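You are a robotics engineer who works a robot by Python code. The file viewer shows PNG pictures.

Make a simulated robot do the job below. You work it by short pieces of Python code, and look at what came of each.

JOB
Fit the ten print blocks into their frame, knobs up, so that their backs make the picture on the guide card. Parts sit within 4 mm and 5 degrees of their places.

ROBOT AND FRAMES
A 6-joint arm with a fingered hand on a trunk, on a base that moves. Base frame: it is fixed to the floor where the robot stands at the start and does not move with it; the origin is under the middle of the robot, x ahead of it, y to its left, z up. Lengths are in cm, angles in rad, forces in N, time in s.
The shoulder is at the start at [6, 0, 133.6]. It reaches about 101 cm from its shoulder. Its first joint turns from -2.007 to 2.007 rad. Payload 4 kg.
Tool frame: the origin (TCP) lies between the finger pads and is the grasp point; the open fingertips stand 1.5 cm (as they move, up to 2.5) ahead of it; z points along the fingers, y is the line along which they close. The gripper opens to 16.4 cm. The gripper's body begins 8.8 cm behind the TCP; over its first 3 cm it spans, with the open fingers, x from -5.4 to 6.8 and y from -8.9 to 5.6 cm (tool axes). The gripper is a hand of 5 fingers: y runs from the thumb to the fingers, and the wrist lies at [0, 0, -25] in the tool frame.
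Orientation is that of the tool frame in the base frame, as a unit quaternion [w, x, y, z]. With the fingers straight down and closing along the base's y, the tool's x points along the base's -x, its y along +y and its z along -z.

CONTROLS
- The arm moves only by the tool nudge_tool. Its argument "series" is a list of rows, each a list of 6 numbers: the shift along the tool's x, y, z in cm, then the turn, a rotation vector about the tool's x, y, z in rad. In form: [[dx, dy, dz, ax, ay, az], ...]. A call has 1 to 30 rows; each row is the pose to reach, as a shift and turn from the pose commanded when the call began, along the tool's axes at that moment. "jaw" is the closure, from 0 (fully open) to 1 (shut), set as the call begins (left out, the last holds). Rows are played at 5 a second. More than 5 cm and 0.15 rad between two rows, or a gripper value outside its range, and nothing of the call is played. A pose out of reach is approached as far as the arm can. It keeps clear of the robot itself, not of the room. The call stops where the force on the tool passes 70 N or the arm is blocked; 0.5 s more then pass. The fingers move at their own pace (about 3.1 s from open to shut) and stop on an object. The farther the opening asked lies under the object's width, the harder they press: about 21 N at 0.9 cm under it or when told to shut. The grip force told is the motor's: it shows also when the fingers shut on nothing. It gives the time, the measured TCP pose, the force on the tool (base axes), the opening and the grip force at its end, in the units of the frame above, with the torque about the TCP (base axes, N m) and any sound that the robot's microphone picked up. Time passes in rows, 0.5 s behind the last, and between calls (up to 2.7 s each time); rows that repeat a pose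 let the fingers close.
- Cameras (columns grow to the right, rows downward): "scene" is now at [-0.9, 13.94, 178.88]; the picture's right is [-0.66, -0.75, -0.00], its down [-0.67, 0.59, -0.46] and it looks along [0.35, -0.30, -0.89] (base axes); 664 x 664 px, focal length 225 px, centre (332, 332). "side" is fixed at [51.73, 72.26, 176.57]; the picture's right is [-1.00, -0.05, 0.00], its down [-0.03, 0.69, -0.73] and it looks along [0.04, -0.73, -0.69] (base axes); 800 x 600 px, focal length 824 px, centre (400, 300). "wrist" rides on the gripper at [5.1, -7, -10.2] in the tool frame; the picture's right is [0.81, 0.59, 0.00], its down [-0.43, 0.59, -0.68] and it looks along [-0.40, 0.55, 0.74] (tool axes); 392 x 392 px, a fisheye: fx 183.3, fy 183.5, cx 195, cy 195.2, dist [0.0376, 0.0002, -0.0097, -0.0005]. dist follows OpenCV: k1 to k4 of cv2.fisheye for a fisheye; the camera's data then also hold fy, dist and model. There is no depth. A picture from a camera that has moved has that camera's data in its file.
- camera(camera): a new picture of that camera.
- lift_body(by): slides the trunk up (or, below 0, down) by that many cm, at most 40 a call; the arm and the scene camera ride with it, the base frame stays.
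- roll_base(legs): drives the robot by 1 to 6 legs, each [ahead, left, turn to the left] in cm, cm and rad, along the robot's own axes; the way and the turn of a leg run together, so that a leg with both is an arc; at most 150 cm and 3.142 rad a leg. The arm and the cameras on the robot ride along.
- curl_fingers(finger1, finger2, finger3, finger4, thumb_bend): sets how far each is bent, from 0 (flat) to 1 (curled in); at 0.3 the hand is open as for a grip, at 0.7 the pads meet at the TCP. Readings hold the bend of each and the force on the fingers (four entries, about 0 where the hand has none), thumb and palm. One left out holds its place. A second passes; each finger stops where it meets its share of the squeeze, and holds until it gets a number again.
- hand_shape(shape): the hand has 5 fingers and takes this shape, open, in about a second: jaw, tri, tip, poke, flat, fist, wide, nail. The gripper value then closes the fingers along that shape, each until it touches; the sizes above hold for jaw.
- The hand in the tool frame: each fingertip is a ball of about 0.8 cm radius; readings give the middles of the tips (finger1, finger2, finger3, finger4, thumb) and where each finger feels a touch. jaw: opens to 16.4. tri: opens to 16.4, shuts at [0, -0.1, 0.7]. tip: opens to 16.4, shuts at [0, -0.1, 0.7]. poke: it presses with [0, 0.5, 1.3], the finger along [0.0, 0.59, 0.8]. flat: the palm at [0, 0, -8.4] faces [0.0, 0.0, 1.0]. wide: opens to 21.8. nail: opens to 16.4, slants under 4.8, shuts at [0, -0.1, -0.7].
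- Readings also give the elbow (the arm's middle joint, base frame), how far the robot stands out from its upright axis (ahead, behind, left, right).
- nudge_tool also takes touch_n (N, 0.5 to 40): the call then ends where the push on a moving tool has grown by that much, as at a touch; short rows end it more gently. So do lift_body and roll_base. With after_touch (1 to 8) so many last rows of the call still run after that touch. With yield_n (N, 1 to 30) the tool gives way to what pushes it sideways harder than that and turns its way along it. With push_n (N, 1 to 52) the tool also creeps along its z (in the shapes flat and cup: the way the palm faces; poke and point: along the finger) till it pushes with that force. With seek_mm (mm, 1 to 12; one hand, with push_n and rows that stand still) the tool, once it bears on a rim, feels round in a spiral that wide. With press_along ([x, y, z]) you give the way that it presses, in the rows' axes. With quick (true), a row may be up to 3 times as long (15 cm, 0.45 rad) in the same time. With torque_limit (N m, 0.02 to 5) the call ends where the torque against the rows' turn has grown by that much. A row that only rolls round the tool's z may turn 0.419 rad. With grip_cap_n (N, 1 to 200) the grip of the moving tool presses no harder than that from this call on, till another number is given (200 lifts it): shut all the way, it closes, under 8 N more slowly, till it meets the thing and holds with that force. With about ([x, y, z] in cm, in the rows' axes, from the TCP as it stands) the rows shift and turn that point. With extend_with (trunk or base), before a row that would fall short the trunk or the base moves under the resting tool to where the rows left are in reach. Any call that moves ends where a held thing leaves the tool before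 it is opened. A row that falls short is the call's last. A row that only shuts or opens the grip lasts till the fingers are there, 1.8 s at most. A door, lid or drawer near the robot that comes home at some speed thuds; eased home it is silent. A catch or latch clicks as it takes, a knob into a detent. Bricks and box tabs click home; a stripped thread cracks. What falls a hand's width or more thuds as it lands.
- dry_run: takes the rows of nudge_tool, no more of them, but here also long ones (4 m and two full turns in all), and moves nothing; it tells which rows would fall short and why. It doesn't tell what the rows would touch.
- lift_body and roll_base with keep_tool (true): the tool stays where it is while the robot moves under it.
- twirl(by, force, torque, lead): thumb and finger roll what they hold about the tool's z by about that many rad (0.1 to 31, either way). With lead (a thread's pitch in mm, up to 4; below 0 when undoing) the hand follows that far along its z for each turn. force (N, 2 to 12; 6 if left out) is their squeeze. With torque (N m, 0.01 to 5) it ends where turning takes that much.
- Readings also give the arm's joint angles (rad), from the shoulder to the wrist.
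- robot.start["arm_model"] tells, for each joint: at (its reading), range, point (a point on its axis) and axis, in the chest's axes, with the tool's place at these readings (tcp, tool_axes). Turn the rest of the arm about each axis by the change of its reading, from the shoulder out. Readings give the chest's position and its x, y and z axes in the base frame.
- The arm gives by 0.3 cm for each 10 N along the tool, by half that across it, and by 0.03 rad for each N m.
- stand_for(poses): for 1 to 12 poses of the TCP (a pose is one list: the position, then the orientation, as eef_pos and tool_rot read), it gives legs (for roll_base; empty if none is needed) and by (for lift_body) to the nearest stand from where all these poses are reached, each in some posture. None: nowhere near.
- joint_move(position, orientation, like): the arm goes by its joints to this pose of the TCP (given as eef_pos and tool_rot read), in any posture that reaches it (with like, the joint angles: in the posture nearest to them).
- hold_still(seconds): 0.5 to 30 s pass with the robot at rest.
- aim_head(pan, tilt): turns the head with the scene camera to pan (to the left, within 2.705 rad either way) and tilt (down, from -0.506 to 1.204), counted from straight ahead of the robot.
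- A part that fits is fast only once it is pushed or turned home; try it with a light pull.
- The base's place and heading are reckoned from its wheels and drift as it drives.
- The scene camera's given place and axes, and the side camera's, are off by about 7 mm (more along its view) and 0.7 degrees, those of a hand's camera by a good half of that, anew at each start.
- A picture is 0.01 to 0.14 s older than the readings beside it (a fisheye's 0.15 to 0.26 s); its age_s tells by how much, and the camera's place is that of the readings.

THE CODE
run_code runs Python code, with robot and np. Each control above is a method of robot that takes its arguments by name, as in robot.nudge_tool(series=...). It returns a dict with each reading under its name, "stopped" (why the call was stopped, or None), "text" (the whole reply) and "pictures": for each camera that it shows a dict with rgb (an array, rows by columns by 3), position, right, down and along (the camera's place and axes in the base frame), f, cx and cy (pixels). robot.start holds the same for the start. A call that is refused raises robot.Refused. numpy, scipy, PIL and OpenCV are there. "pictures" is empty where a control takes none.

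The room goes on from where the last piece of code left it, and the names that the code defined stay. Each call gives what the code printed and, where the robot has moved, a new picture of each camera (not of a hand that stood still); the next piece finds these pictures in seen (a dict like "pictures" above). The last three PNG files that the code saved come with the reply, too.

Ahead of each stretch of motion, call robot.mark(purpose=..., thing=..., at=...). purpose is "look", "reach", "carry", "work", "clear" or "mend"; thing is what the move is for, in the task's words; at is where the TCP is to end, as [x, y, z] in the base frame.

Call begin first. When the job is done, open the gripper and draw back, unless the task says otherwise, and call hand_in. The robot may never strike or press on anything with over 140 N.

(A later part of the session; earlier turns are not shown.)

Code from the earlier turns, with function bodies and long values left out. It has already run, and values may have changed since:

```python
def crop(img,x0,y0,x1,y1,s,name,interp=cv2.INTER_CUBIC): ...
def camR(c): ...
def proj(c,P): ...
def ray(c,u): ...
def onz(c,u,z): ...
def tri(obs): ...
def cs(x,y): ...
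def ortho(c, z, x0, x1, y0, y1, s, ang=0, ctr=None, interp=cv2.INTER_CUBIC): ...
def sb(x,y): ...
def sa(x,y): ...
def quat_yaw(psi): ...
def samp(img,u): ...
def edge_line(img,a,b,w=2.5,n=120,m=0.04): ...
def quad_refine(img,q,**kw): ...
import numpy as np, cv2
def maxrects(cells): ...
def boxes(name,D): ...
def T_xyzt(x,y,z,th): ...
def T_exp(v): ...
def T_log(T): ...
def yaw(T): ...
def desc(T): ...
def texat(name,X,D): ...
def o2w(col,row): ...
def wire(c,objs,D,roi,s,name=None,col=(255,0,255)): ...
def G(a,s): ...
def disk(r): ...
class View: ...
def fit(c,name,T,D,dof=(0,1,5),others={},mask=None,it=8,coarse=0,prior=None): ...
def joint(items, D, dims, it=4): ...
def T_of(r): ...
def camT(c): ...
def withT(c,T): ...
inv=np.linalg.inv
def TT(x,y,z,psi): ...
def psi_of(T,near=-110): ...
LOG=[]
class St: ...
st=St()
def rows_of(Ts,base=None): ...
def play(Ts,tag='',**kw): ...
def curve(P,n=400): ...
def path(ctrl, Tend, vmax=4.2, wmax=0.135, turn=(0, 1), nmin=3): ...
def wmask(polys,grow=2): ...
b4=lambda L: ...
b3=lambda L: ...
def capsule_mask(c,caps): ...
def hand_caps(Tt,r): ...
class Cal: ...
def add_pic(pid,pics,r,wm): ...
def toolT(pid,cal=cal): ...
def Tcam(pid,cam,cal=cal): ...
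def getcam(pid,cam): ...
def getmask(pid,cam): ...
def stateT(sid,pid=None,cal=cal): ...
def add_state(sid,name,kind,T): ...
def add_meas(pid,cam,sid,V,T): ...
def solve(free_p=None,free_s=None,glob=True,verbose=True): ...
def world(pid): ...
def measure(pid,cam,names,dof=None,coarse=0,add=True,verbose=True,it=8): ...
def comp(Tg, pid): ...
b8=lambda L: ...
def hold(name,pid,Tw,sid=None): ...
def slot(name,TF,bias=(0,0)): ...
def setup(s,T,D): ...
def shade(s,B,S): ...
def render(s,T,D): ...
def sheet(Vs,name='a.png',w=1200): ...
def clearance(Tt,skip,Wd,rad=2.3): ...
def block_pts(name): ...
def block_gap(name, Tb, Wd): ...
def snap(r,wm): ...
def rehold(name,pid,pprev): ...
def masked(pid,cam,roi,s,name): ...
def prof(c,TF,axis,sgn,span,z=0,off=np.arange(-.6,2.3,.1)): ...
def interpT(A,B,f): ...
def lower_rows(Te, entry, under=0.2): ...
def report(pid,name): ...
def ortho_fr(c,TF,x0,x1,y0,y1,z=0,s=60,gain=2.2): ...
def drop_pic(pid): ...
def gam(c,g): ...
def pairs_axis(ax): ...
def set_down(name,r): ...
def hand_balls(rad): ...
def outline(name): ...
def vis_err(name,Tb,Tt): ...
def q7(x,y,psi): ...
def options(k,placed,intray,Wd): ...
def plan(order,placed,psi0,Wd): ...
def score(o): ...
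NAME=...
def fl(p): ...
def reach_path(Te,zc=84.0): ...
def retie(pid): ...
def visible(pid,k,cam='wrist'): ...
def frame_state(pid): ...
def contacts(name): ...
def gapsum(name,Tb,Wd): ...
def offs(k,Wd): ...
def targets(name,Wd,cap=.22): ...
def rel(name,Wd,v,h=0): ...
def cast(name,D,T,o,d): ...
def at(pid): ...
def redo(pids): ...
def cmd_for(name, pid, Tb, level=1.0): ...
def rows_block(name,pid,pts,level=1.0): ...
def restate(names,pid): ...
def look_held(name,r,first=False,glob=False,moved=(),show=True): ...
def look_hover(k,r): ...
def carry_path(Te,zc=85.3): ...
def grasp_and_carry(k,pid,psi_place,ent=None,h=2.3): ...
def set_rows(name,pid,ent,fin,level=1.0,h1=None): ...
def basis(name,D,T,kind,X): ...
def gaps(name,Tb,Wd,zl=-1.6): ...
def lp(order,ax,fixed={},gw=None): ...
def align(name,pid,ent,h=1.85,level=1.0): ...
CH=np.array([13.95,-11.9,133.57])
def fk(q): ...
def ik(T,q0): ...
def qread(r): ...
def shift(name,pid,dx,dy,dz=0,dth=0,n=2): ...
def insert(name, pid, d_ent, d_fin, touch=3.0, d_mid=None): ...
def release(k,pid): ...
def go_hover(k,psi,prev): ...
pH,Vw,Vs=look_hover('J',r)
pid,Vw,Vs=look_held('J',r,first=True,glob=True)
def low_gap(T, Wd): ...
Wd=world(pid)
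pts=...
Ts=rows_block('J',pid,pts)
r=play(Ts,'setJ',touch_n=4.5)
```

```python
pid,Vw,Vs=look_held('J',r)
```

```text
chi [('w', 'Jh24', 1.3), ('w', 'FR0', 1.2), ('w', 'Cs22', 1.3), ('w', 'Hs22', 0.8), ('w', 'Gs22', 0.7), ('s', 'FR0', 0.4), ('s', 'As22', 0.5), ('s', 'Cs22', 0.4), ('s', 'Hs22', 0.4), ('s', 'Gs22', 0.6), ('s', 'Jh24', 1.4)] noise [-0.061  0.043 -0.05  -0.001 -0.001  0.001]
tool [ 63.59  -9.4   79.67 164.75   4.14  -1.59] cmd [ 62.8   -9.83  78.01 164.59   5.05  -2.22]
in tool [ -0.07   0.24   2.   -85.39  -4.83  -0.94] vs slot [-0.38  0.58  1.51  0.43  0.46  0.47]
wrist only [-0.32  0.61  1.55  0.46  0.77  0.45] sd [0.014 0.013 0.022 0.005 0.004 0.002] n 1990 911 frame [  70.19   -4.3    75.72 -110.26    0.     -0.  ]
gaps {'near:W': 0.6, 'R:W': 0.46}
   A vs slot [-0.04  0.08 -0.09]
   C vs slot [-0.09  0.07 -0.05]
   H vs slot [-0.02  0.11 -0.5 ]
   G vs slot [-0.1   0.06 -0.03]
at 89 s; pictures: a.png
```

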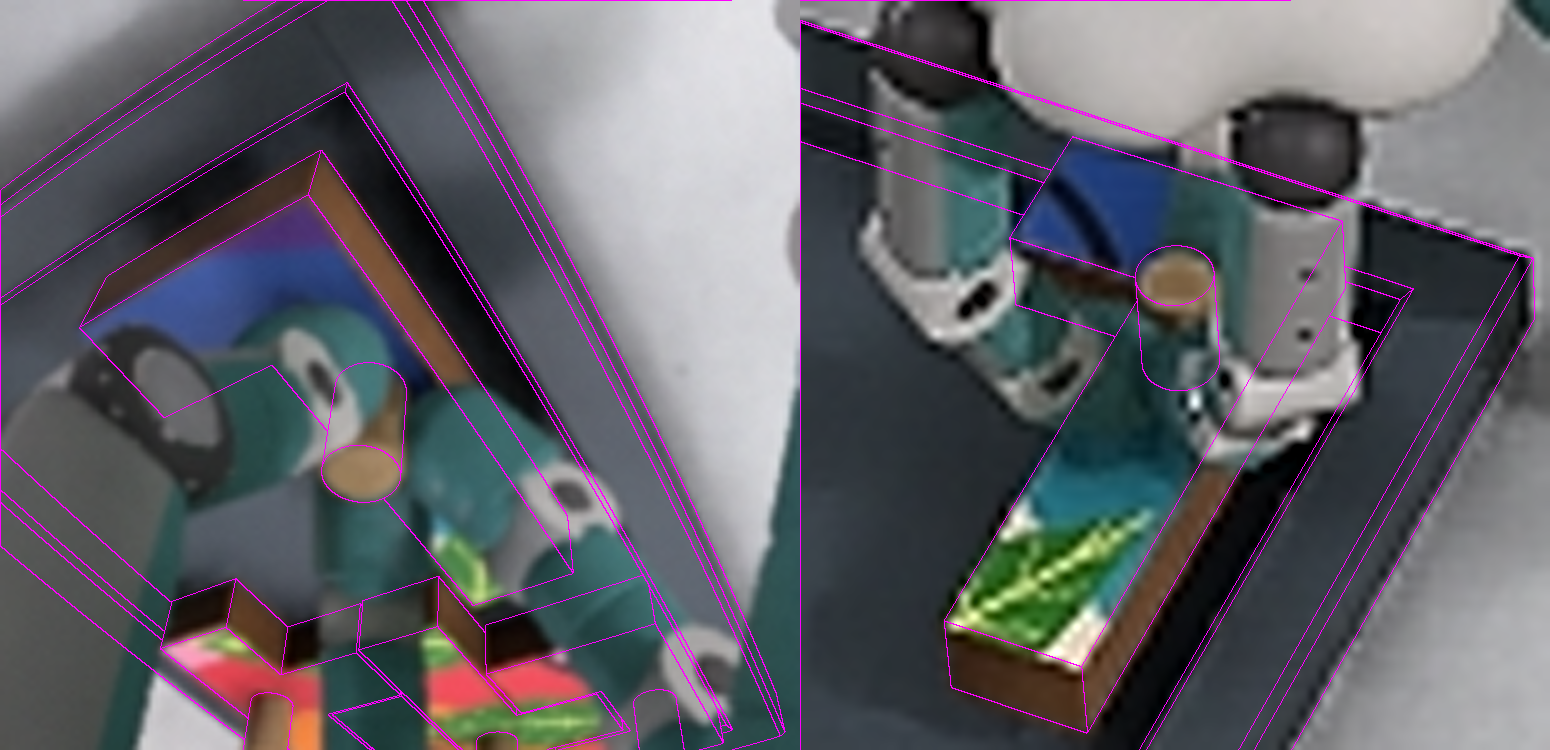

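```python
print(r['text']); print(LOG[-2]['r']['joint angles'])
print(robot.dry_run(series=[[0,0,0,0,0,0]])['text'])
for p in r['fingertips']: print((toolT(pid)@np.r_[p,1])[:3].round(2))
```

```text
t: 88.5
eef_pos: [63.63, -9.19, 79.61]
tool_rot: [0.036, 0.131, 0.991, -0.008]
force: [-0.3, -0.4, -0.2]
ft_torque: [0.02, 0.02, 0.02]
grip_width: 0.57
finger_force: 12.0
shape: tri
bend: [0.27, 0.69, 0.67, 0.27, 0.69]
finger forces: [0.1, 5.3, 9.0, 0.0, 11.8, 0.1]
fingertips: [[8.95, -2.91, 0.51], [0.64, 0.97, 0.66], [-0.82, 1.05, 0.71], [-9.04, -2.92, 0.47], [0.07, -1.0, 0.68]]
touch: [-, [0.29, 0.45, 0.59], [-0.46, 0.75, 0.74], -, [-0.15, -0.47, 0.67]]
joint angles: [-0.077, 1.15, 0.0, 1.887, -0.698, 0.047, -0.534]
elbow: [53.51, -9.45, 144.4]
out of reach, approached as far as the arm can: row 4 (row 4: the arm can't take that pose from this posture; short by 0.4 cm and 0.017 rad)
joints allow a turn about the tool's z of: [3.665, -3.142]
trunk travel left (down, up): [-86.4, 12.6]
robot x, y, heading: [14.26, -11.81, -0.001]
stands out: [58.8, 32.9, 30.8, 30.8]
chest position: [14.17, -11.76, 133.62]
chest axes: [[1.0, -0.0019, -0.0018], [0.0019, 1.0, -0.001], [0.0018, 0.001, 1.0]]
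head pan, tilt: [-0.719, 1.093]
[-0.061, 1.148, 0.0, 1.843, 0.021, 0.155, -1.278]
every row is in reach
fingertips at the last pose, as now bent (base frame): [[54.2, -9.8, 78.4], [63.2, -8.2, 78.9], [64.6, -8.5, 78.9], [71.4, -14.5, 79.8], [63.3, -10.3, 78.9]]
[54.25 -9.87 78.5 ]
[63.28 -8.31 78.96]
[64.71 -8.62 79.02]
[ 71.55 -14.6   79.92]
[ 63.31 -10.36  79.  ]
at 89 s; pictures: scene, wrist, side
```

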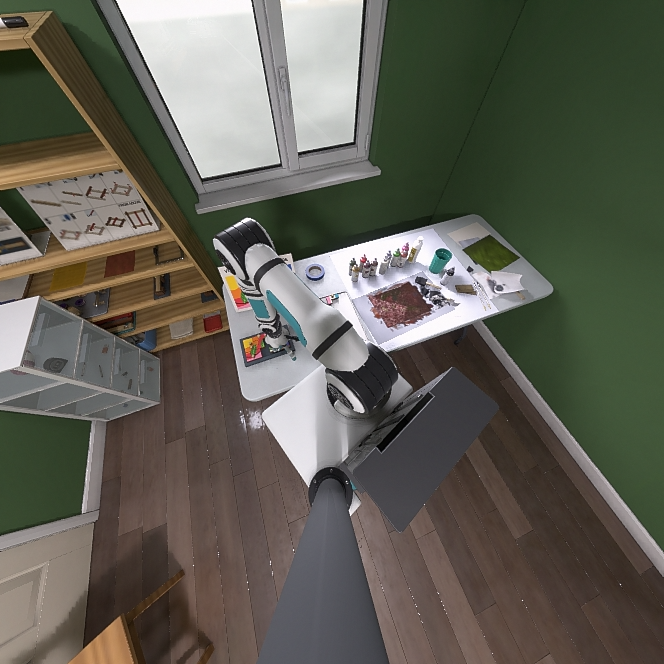

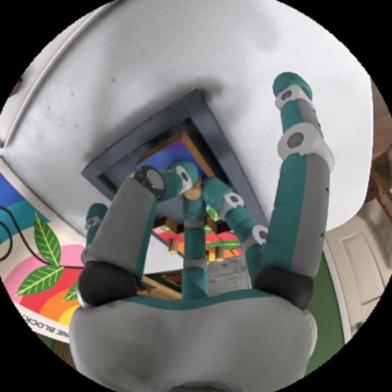

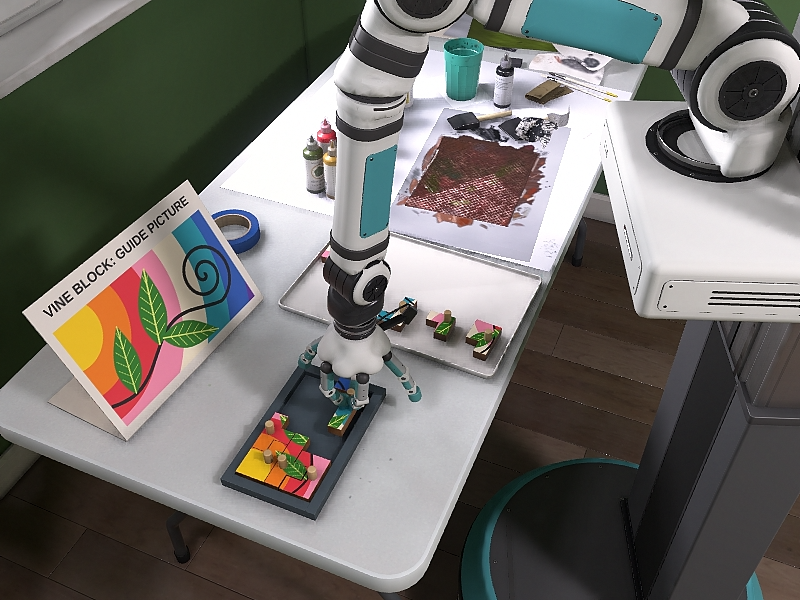

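```python
robot.mark(purpose='mend',thing=NAME['J'],at=fl(toolT(pid)[:3,3]))
r=robot.lift_body(by=-10,keep_tool=True); print(r['text']); st.cmd=toolT(pid).copy(); CH=CH-[0,0,10]
_play=play
def play(Ts,tag='',**kw):
    r=_play(Ts,tag,**kw)
    for line in r['text'].split('\n'):
        if 'out of reach' in line or 'sound' in line or 'short' in line: print('!!',line); st.cmd=T_of(r); r['stopped']=r['stopped'] or line
    return r
```

```text
t: 90.8
eef_pos: [63.62, -9.22, 79.59]
tool_rot: [0.039, 0.132, 0.99, -0.01]
force: [-0.2, -0.9, -0.1]
ft_torque: [0.01, -0.01, 0.01]
grip_width: 0.59
finger_force: 11.8
shape: tri
bend: [0.27, 0.69, 0.67, 0.27, 0.69]
finger forces: [0.1, 5.0, 9.3, 0.0, 12.1, 0.1]
fingertips: [[8.95, -2.91, 0.51], [0.6, 0.92, 0.61], [-0.82, 1.05, 0.71], [-9.04, -2.92, 0.47], [0.07, -1.0, 0.68]]
touch: [-, [0.2, 0.51, 0.59], [-0.57, 0.67, 0.75], -, [-0.17, -0.49, 0.69]]
joint angles: [-0.079, 0.876, 0.0, 2.058, -0.248, 0.14, -0.986]
elbow: [49.4, -9.88, 143.04]
trunk travel left (down, up): [-76.4, 22.6]
robot x, y, heading: [14.26, -11.81, -0.001]
stands out: [58.8, 32.9, 30.8, 30.8]
chest position: [14.07, -11.92, 123.75]
chest axes: [[1.0, -0.0019, -0.0017], [0.0019, 1.0, -0.001], [0.0017, 0.001, 1.0]]
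head pan, tilt: [-0.719, 1.093]
at 91 s; pictures: scene, wrist, side
```

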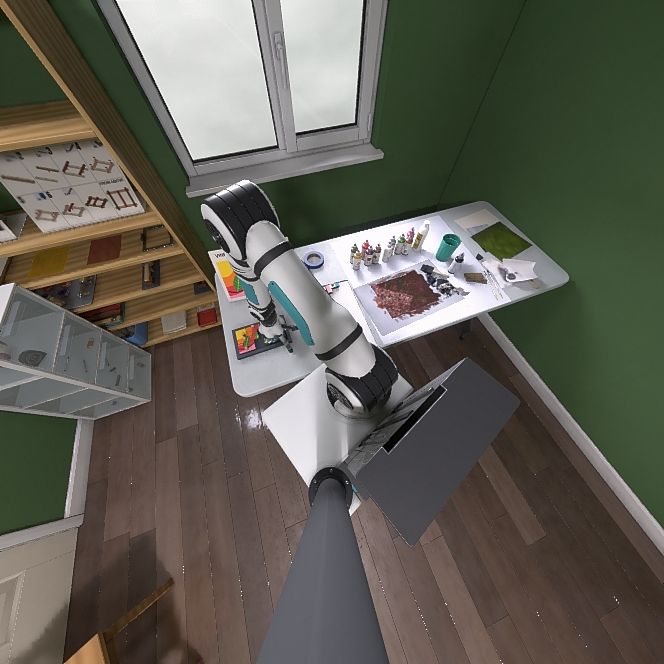

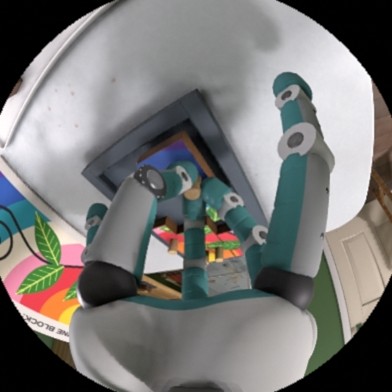

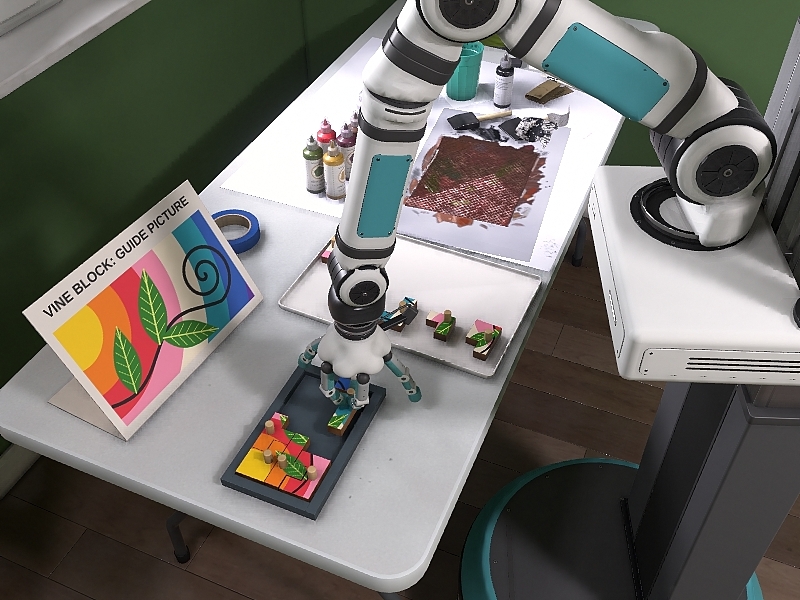

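```python
pid,Vw,Vs=look_held('J',r)
```

```text
chi [('w', 'Jh25', 1.1), ('w', 'FR0', 1.4), ('w', 'Cs22', 1.3), ('w', 'Hs22', 0.8), ('w', 'Gs22', 0.9), ('s', 'FR0', 0.5), ('s', 'As22', 0.5), ('s', 'Cs22', 0.4), ('s', 'Hs22', 0.4), ('s', 'Gs22', 0.6), ('s', 'Jh25', 1.3)] noise [-0.014 -0.042 -0.055  0.     0.     0.   ]
tool [ 63.55  -9.38  79.64 164.78   4.36  -1.78] cmd [ 63.59  -9.4   79.67 164.75   4.14  -1.59]
in tool [ -0.08   0.22   1.96 -84.93  -4.87  -1.19] vs slot [-0.35  0.56  1.52  0.    0.6   0.25]
wrist only [-0.28  0.55  1.54  0.01  0.8   0.15] sd [0.013 0.012 0.021 0.005 0.004 0.002] n 2024 901 frame [  70.19   -4.3    75.72 -110.26    0.     -0.  ]
gaps {'near:W': 0.63, 'R:W': 0.45}
   A vs slot [-0.04  0.08 -0.09]
   C vs slot [-0.09  0.07 -0.05]
   H vs slot [-0.02  0.11 -0.5 ]
   G vs slot [-0.1   0.06 -0.03]
at 91 s; pictures: a.png
```

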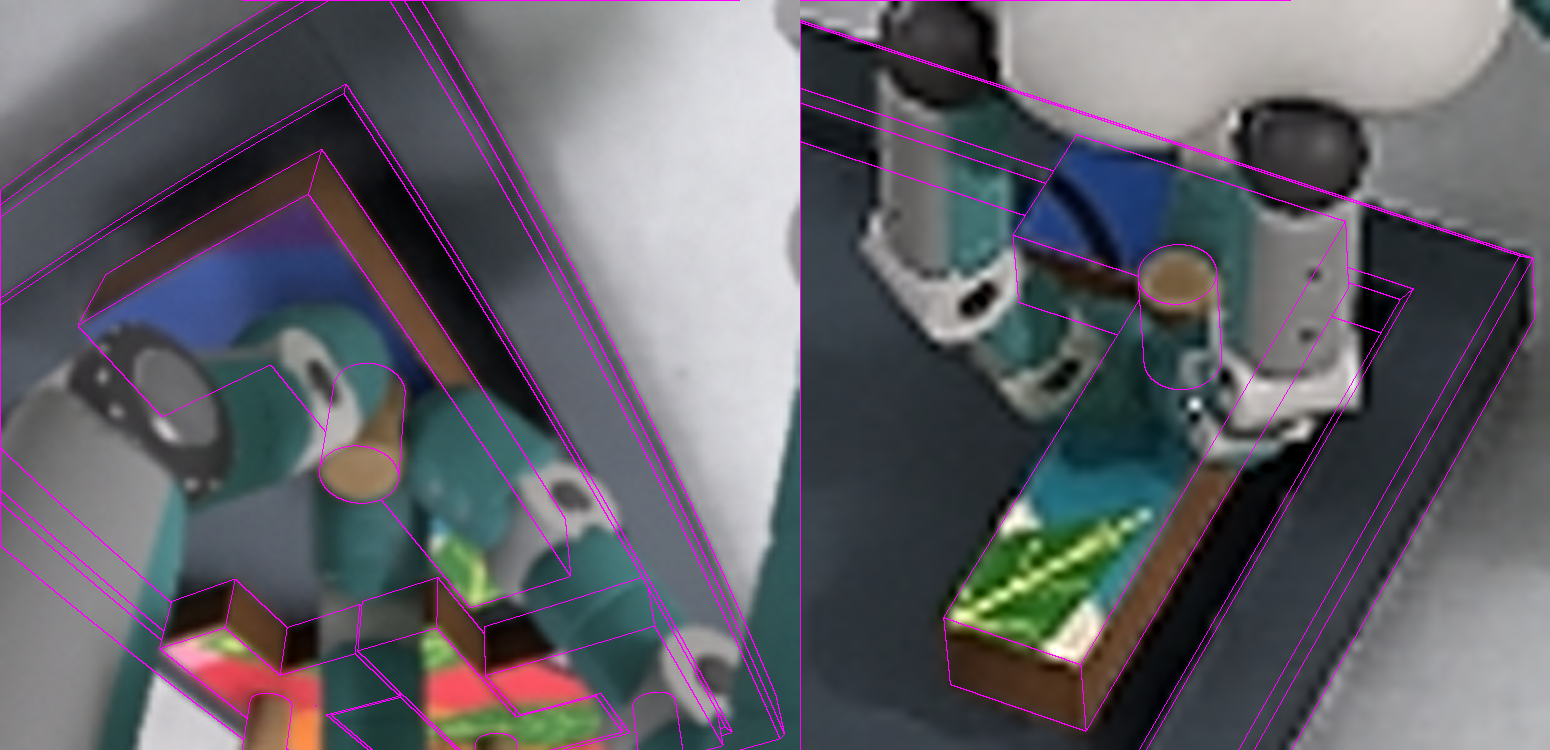

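```python
def trans_rows(name,pid,pts):
    # pts: (X,Y,h) of the block against its place; the hand keeps its attitude
    Wd=world(pid); F=Wd['FR']; B=inv(slot(name,F))@Wd[name]; b=(B@[0,0,-1.6,1])[:3]+[0,0,1.6]; Ts=[]
    for p in pts:
        T=st.cmd.copy(); T[:3,3]+=F[:3,:3]@(np.array(p)-b); Ts.append(T)
    robot.mark(purpose='carry',thing=NAME[name],at=fl(Ts[-1][:3,3])); return Ts
Ts=trans_rows('J',pid,[(-.35,.5,1.2),(-.3,.4,.75),(-.15,.2,.38),(.08,-.05,.27),(.2,-.2,.22),(.2,-.2,.12),(.2,-.2,.03)])
r=play(Ts,'setJ2',touch_n=5)
```

```text
setJ2 t 92.7 stop None pos [62.69, -9.66, 78.05] err [ 0.    0.01 -0.13] [-0.05 -0.27  0.08] F [1.3, 2.1, 1.0] w 0.63 gf 12.0
at 93 s; pictures: scene, wrist, side
```

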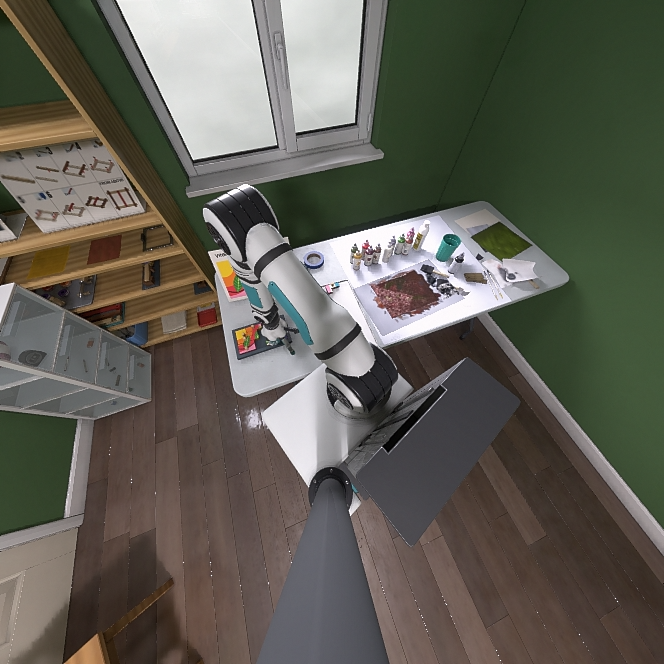

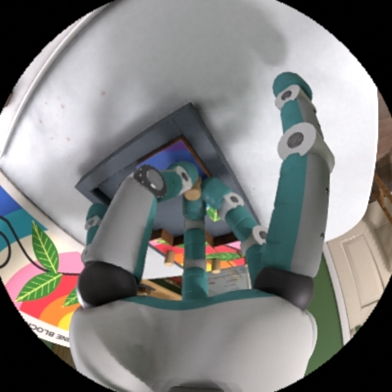

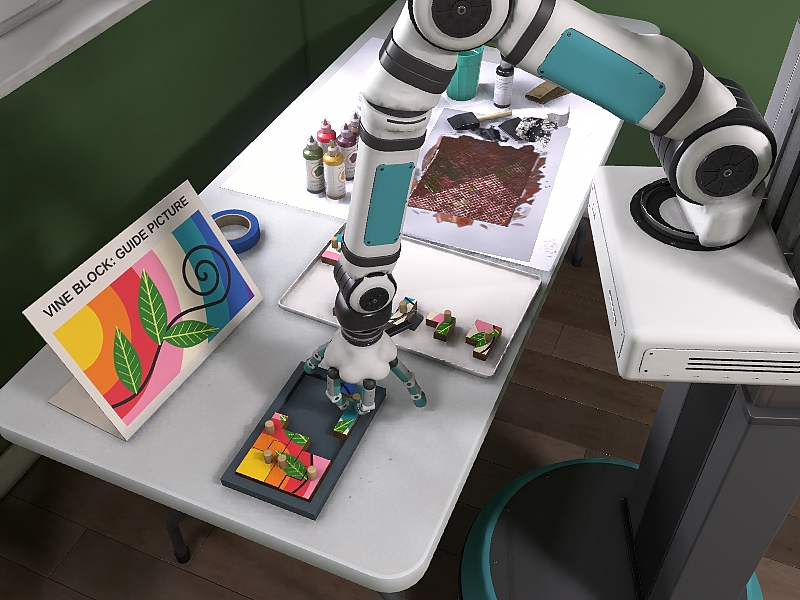

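```python
pid,Vw,Vs=look_held('J',r)
```

```text
chi [('w', 'Jh26', 0.5), ('w', 'FR0', 1.0), ('w', 'Cs22', 1.3), ('w', 'Hs22', 0.6), ('w', 'Gs22', 1.9), ('s', 'FR0', 0.6), ('s', 'As22', 0.5), ('s', 'Cs22', 0.4), ('s', 'Hs22', 0.4), ('s', 'Gs22', 0.6), ('s', 'Jh26', 0.7)] noise [ 0.045  0.106 -0.068  0.     0.    -0.002]
tool [ 62.72  -9.58  78.16 164.87   4.44  -1.75] cmd [ 62.69  -9.67  78.18 164.75   4.14  -1.59]
in tool [ -0.12   0.24   1.97 -84.78  -3.8   -1.07] vs slot [ 0.09 -0.11  0.03 -0.05  0.62 -0.89]
wrist only [ 0.12 -0.13  0.02 -0.1   0.73 -0.81] sd [0.013 0.012 0.021 0.005 0.004 0.002] n 1569 799 frame [  70.19   -4.3    75.72 -110.26    0.     -0.  ]
gaps {'near:W': -0.01, 'R:W': 0.01}
   A vs slot [-0.04  0.08 -0.09]
   C vs slot [-0.09  0.07 -0.05]
   H vs slot [-0.02  0.11 -0.5 ]
   G vs slot [-0.1   0.06 -0.03]
at 93 s; pictures: a.png
```

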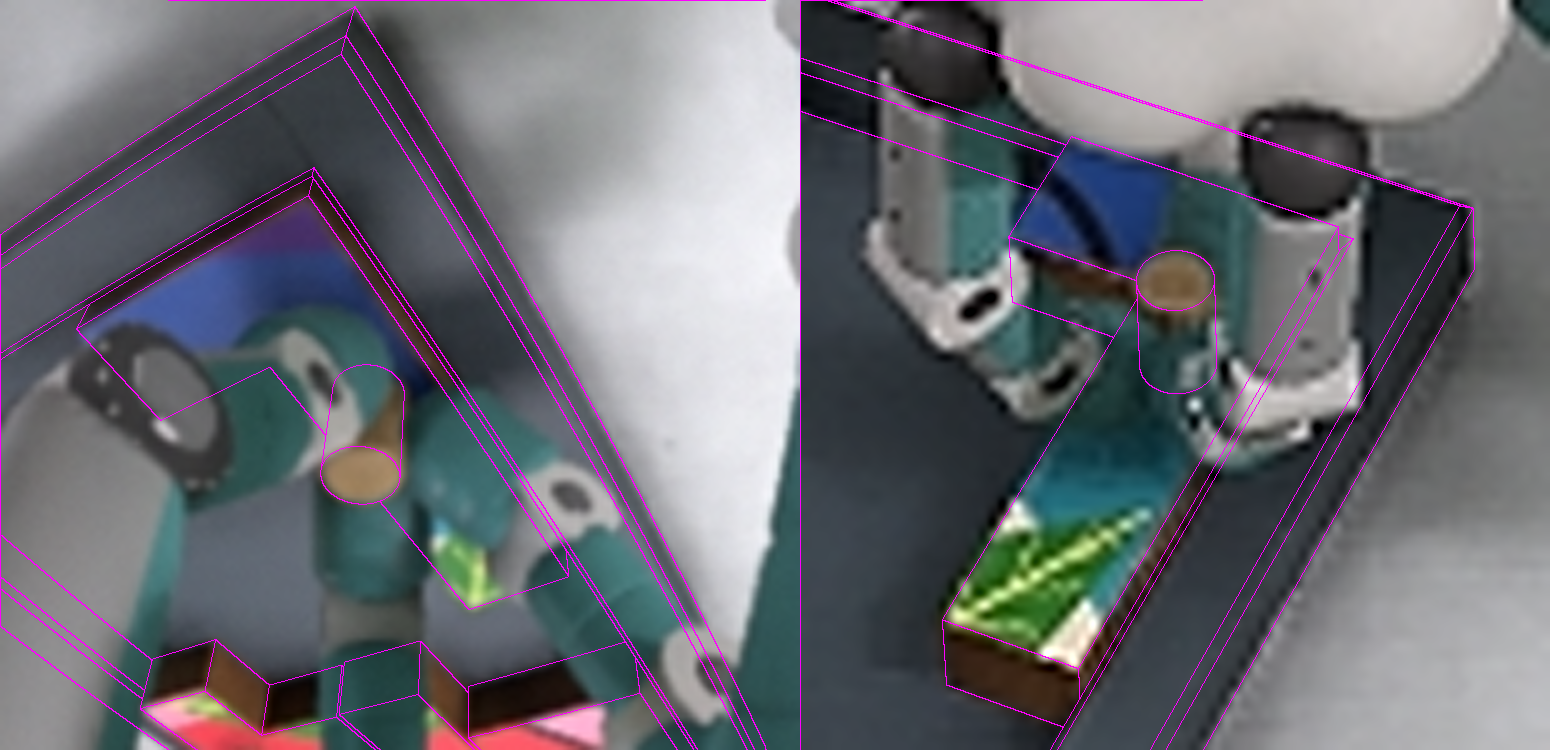

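```python
print(plan('DEBFI','ACHGJ',-15,world(pid)))
release('J',pid); st.off_tray=np.array([.05,.15,.1])
r=go_hover('D',-52,'J')
```

```text
(np.float64(9.223), [('D', -52, 40, 1.86, 1.6, np.float64(0.02)), ('E', 38, -50, 2.65, 1.08, np.float64(0.038)), ('B', -50, -50, 13.55, 2.05, np.float64(0.024)), ('F', -111, -200, 2.83, 1.38, np.float64(0.033)), ('I', -200, -15, 28.66, 0.79, np.float64(0.021))])
openJ t 94.3 stop None pos [62.69, -9.61, 78.14] err [ 0.    0.06 -0.04] [-0.15 -0.14  0.08] F [-0.4, -0.2, 0.4] w 2.16 gf 0.1
9 rows; least gap (2.09, 'D', 10)
hoverD t 97.3 stop None pos [64.54, -32.82, 80.81] err [-0.05 -0.06 -0.27] [ 0.05  0.36 -0.46] F [0.6, 0.3, -0.9] w 2.73 gf 0.0
[0.436, 0.92, 0.0, 1.838, -0.002, 0.387, -1.093]
at 97 s; pictures: scene, wrist, side
```

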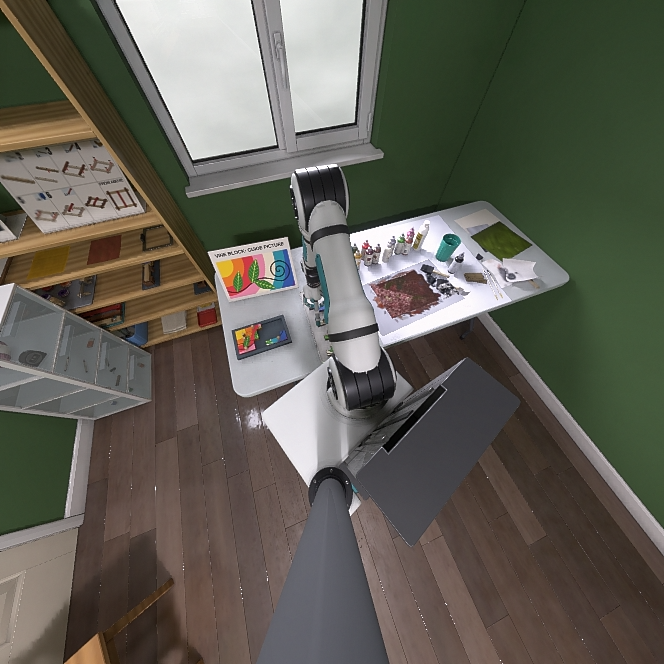

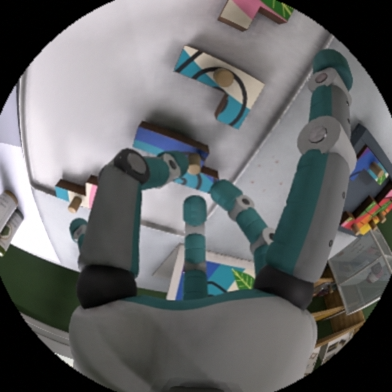

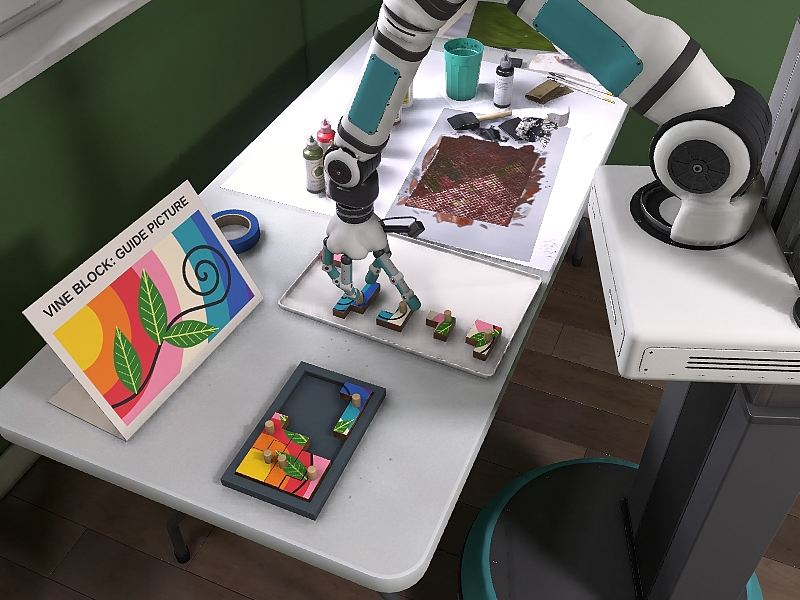

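```python
pH,Vw,Vs=look_hover('D',r); print(targets('D',world(pH)))
```

```text
27 side FR [  70.17   -4.29   75.72 -110.3     0.      0.  ] d [-0.02  0.01  0.  ] -0.04 rms 2.3 n 11899
27 side A [  75.02    1.63   76.17 -110.32    0.      0.  ] d [-0.  0.  0.] 0.03 rms 3.8 n 1718
27 side C [  75.62   -3.64   76.17 -110.34    0.      0.  ] d [-0.    0.01  0.  ] -0.02 rms 3.8 n 1364
27 side D [ 64.54 -32.93  75.73 157.4    0.     0.  ] d [-0.   -0.02  0.  ] 0.06 rms 3.7 n 1211
27 side E [ 56.79 -31.01  75.73 -21.71   0.     0.  ] d [ 0.   -0.01  0.  ] 0.08 rms 3.5 n 963
27 side F [ 49.05 -29.1   75.73 -20.94   0.     0.  ] d [-0. -0.  0.] -0.03 rms 3.0 n 1053
27 side G [  68.26    4.19   76.17 -110.3     0.      0.  ] d [-0.  0.  0.] -0.0 rms 3.6 n 1965
27 side H [  72.8     2.42   76.17 -110.74    0.      0.  ] d [ 0.   -0.01  0.  ] 0.02 rms 4.0 n 1904
27 side J [  63.09   -9.43   76.17 -110.39    0.      0.  ] d [0.03 0.01 0.  ] -0.07 rms 3.4 n 1739
27 wrist B [  70.72  -47.92   75.73 -110.95    0.      0.  ] d [0.23 0.11 0.  ] -0.21 rms 4.8 n 1172
27 wrist D [ 64.81 -32.64  75.73 156.8    0.     0.  ] d [0.27 0.27 0.  ] -0.54 rms 2.7 n 2558
27 wrist E [ 57.   -30.63  75.73 -21.73   0.     0.  ] d [0.21 0.36 0.  ] 0.06 rms 3.7 n 4107
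27 wrist F [ 49.23 -28.65  75.73 -20.48   0.     0.  ] d [0.18 0.45 0.  ] 0.44 rms 2.8 n 1726
chi [('s', 'FR0', 0.7), ('s', 'D0', 0.6), ('s', 'E0', 0.5), ('s', 'F0', 0.7), ('w', 'B0', 1.6), ('w', 'D0', 1.2), ('w', 'E0', 1.3), ('w', 'F0', 2.1), ('s', 'As27', 0.4), ('s', 'Cs27', 0.4), ('s', 'Hs27', 0.4), ('s', 'Gs27', 0.6), ('s', 'Js27', 0.4)] noise [-0.106 -0.339  0.106 -0.     0.    -0.006]
tool [ 64.39 -32.99  80.91 127.86  -0.22  -0.14] cmd [ 64.59 -32.76  81.08 128.     0.     0.  ] D [ 64.54 -32.91  75.73 157.34   0.     0.  ]
   A vs slot [-0.04  0.08 -0.09]
   C vs slot [-0.1   0.07 -0.08]
   H vs slot [-0.02  0.12 -0.49]
   G vs slot [-0.1   0.06 -0.08]
   J vs slot [ 0.07 -0.08 -0.1 ]
(array([-0.15070504, -0.05235603, -0.00180659]), array([ 0.07, -0.17,  0.  ]), array([0.22      , 0.13031827]))
at 97 s; pictures: a.png
```

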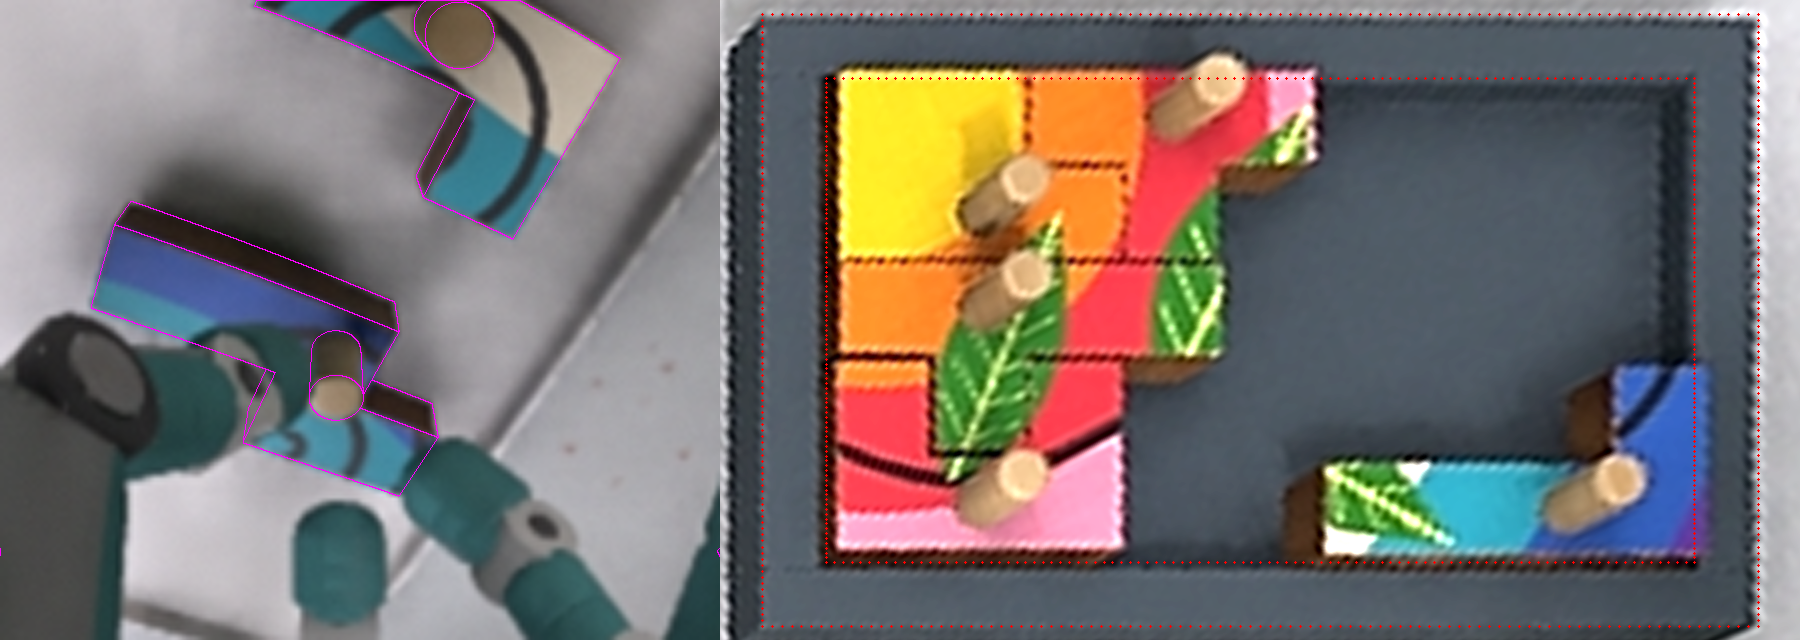

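```python
TIN=np.array([-.05,.15,1.8])
r=grasp_and_carry('D',pH,40,ent=(-.4,.1,0),h=2.6)
```

```text
shift [ 0.1   0.04 -3.26] gap (1.76, 'E', 19)
entry [-0.4  0.1  0. ] final [ 0.07 -0.17  0.  ] margins [0.22 0.13]
15 rows, psi 40.4 hand gap (2.28, 'E', 19) block gap (0.82, 'J')
downD t 98.4 stop None pos [64.36, -32.88, 77.77] err [-0.33 -0.16 -0.04] [ 0.05  0.36 -0.46] F [0.1, 0.2, -0.6] w 2.73 gf 0.1
closeD t 99.7 stop None pos [64.38, -32.83, 77.78] err [-0.31 -0.11 -0.03] [ 0.05  0.36 -0.46] F [-0.2, -0.4, 1.0] w 0.59 gf 8.3
[0.0, 3.8, 5.4, 0.0, 7.4, 0.0] [[11.02, -3.58, -0.92], [0.63, 0.84, 0.74], [-0.66, 0.91, 0.74], [-10.93, -3.59, -0.84], [0.06, -1.26, 0.74]]
carryD t 103.8 stop None pos [67.06, -13.17, 80.41] err [-0.09 -0.07 -0.16] [ 0.22  0.08 -0.27] F [0.2, -1.1, 0.3] w 0.63 gf 8.6
[0.0, 4.3, 6.7, 0.0, 9.5, 0.1]
at 104 s; pictures: scene, wrist, side
```

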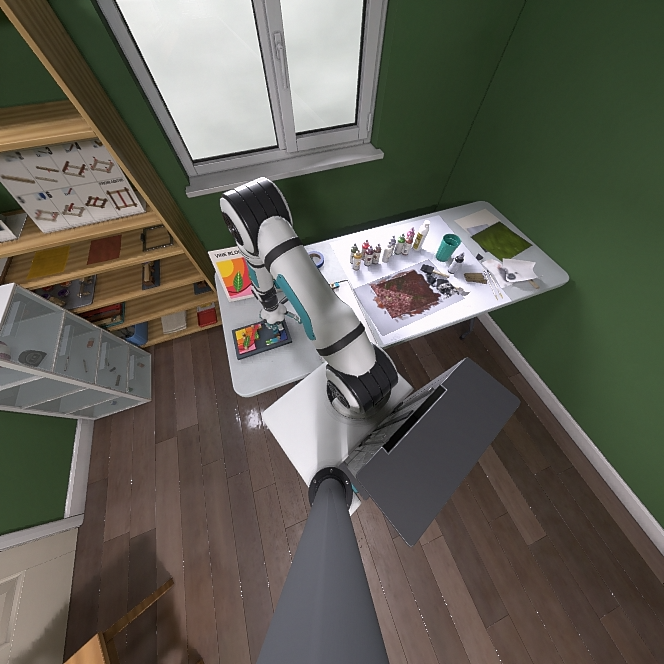

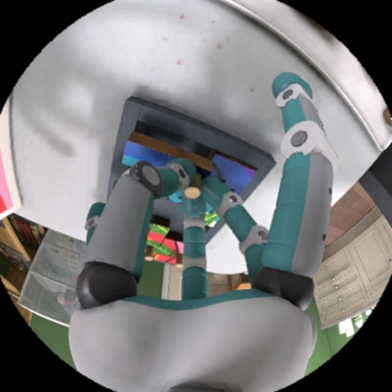

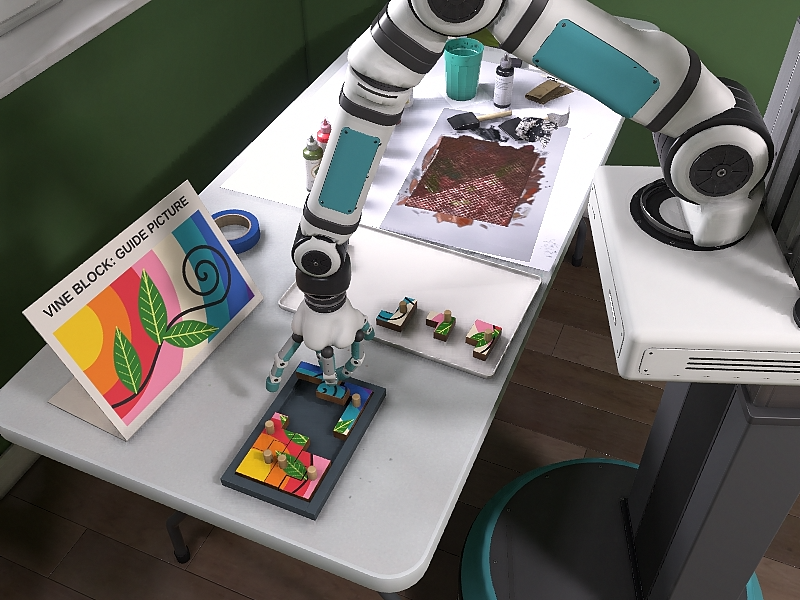

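```python
pid,Vw,Vs=look_held('D',r,first=True,glob=True); print(r['joint angles'])
```

```text
cost 744.0 n 228 side [-0.542 -0.018  0.416 -0.002  0.     0.003] 
 mount [ 0.035 -0.219 -0.303  0.003  0.004  0.007] [0.024 0.046 0.051 0.001 0.001 0.001] z {'tray': 75.72, 'fr': 75.72} [0.07 0.07]
chi [('w', 'Dh28', 1.1), ('w', 'FR0', 1.1), ('w', 'Hs27', 0.7), ('w', 'Gs27', 1.0), ('w', 'Js27', 1.0), ('s', 'FR0', 0.5), ('s', 'As27', 0.4), ('s', 'Cs27', 0.4), ('s', 'Hs27', 0.5), ('s', 'Gs27', 0.7), ('s', 'Js27', 0.8), ('s', 'Dh28', 1.0)] noise [-0.078  0.038 -0.024 -0.001 -0.002  0.001]
tool [  67.18  -13.05   80.37 -139.95    0.14    0.28] cmd [  67.15  -13.1    80.57 -139.6     0.      0.  ]
in tool [  0.02   0.01   1.9  -29.77  -2.53  -0.22] vs slot [-0.35  0.19  2.3   0.07 -1.78  1.41]
wrist only [-0.33  0.22  2.32 -0.3  -1.85  0.92] sd [0.025 0.024 0.068 0.004 0.005 0.003] n 2514 1398 frame [  70.19   -4.3    75.72 -110.25    0.     -0.  ]
gaps {'R:W': 0.38, 'far:W': -0.07, 'near:J': 0.32, 'R:J': 0.49}
   A vs slot [-0.04  0.09 -0.09]
   C vs slot [-0.09  0.07 -0.07]
   H vs slot [-0.01  0.13 -0.54]
   G vs slot [-0.09  0.07 -0.02]
   J vs slot [ 0.09 -0.08 -0.05]
[0.028, 0.906, 0.0, 1.906, 0.012, 0.33, -2.311]
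at 104 s; pictures: a.png
```

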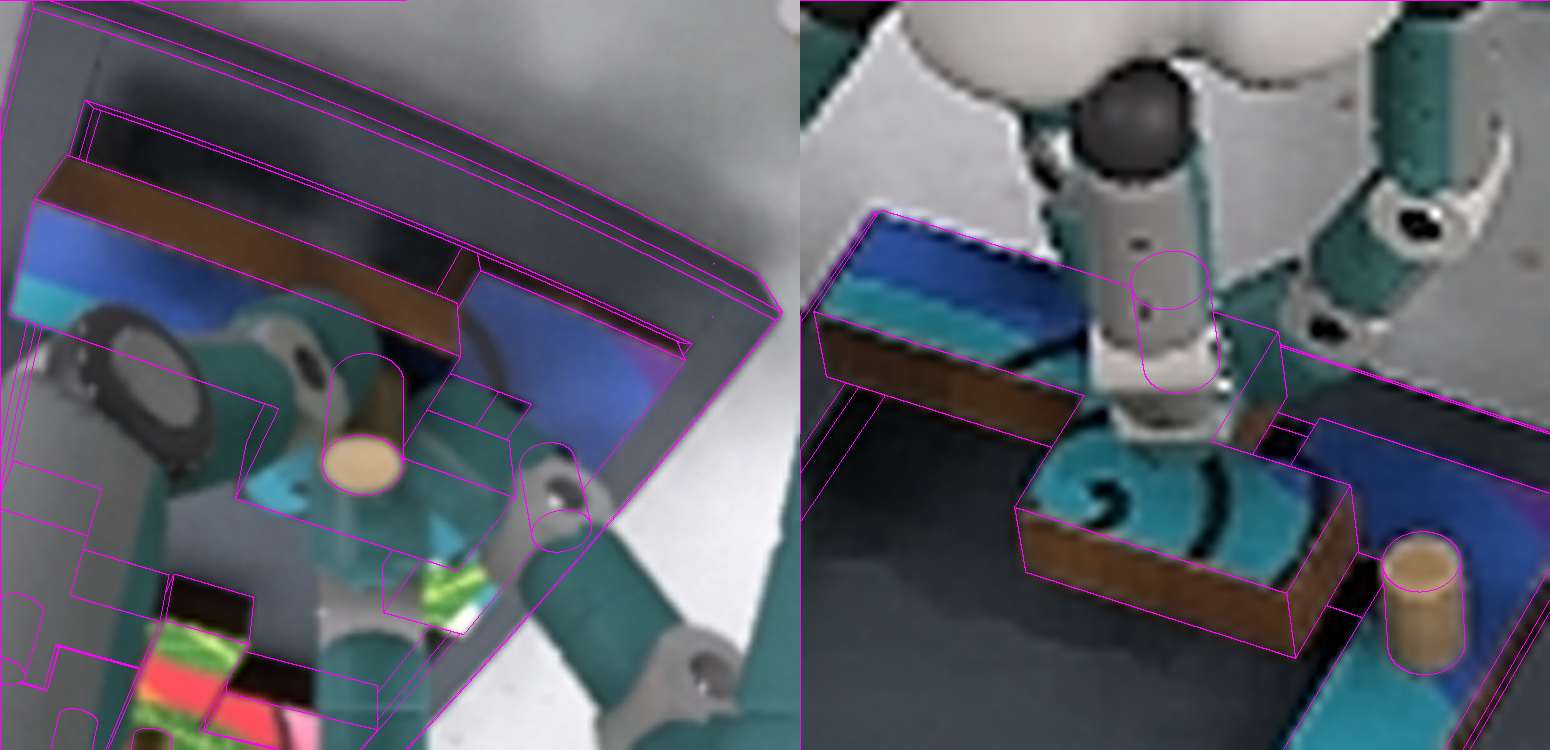

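```python
r=align('D',pid,(-.3,-.02,0),1.87)
```

```text
move [-0.28 -0.01 -0.43] [ 1.18 -1.94 -0.04]
alignD t 104.8 stop None pos [66.87, -13.23, 80.2] err [-0.   -0.12  0.06] [-0.21 -0.02 -0.33] F [0.0, 0.0, -0.3] w 0.63 gf 8.4
at 105 s; pictures: scene, wrist, side
```

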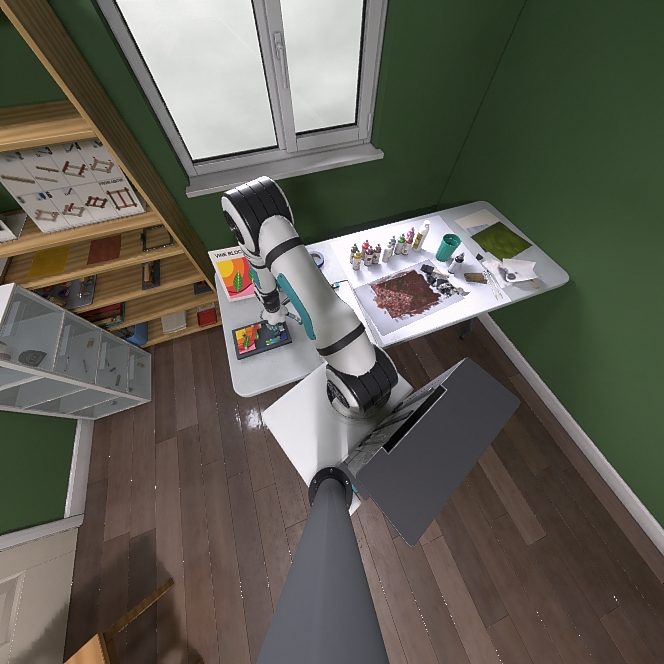

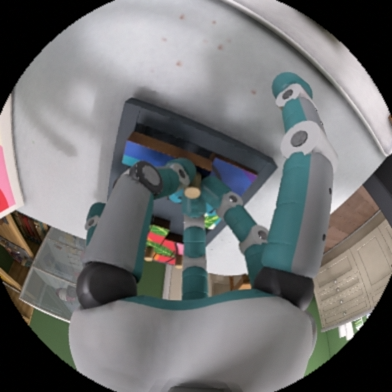

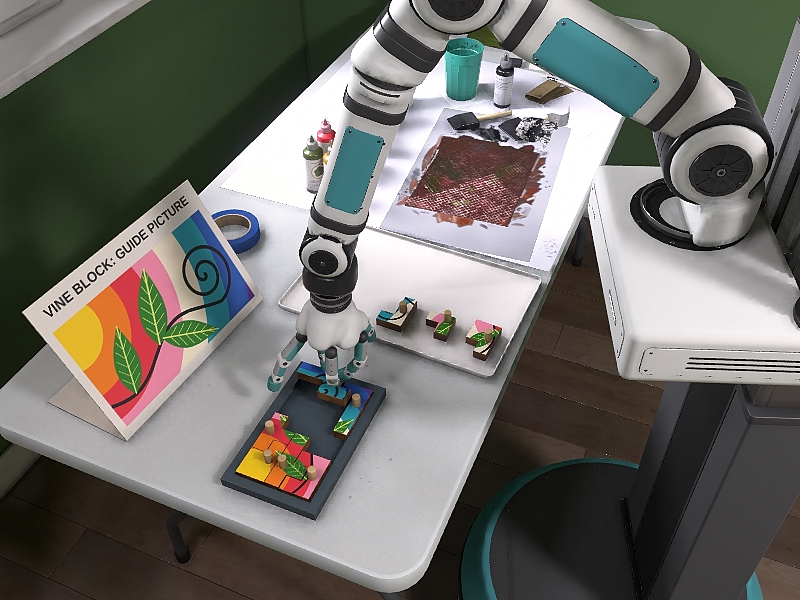

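```python
pid,Vw,Vs=look_held('D',r)
```

```text
chi [('w', 'Dh29', 1.8), ('w', 'FR0', 0.9), ('w', 'Hs27', 0.8), ('w', 'Gs27', 1.1), ('w', 'Js27', 1.3), ('s', 'FR0', 0.4), ('s', 'As27', 0.4), ('s', 'Cs27', 0.4), ('s', 'Hs27', 0.4), ('s', 'Gs27', 0.7), ('s', 'Js27', 0.9), ('s', 'Dh29', 1.7)] noise [-0.008 -0.041  0.117  0.     0.002  0.   ]
tool [  66.99  -13.23   80.02 -140.      2.11    0.97] cmd [  66.87  -13.11   80.14 -139.64    1.94    1.18]
in tool [  0.03   0.03   1.91 -29.82  -2.76  -0.06] vs slot [-0.15  0.11  1.93  0.01 -0.72 -0.23]
wrist only [-0.13  0.15  2.   -0.55 -0.63 -0.92] sd [0.016 0.015 0.024 0.005 0.005 0.003] n 2522 1425 frame [  70.19   -4.3    75.72 -110.25    0.     -0.  ]
gaps {'R:W': 0.21, 'far:W': -0.04, 'near:J': 0.29, 'R:J': 0.33}
   A vs slot [-0.04  0.09 -0.09]
   C vs slot [-0.09  0.07 -0.07]
   H vs slot [-0.01  0.13 -0.54]
   G vs slot [-0.09  0.07 -0.02]
   J vs slot [ 0.09 -0.08 -0.05]
at 105 s; pictures: a.png
```

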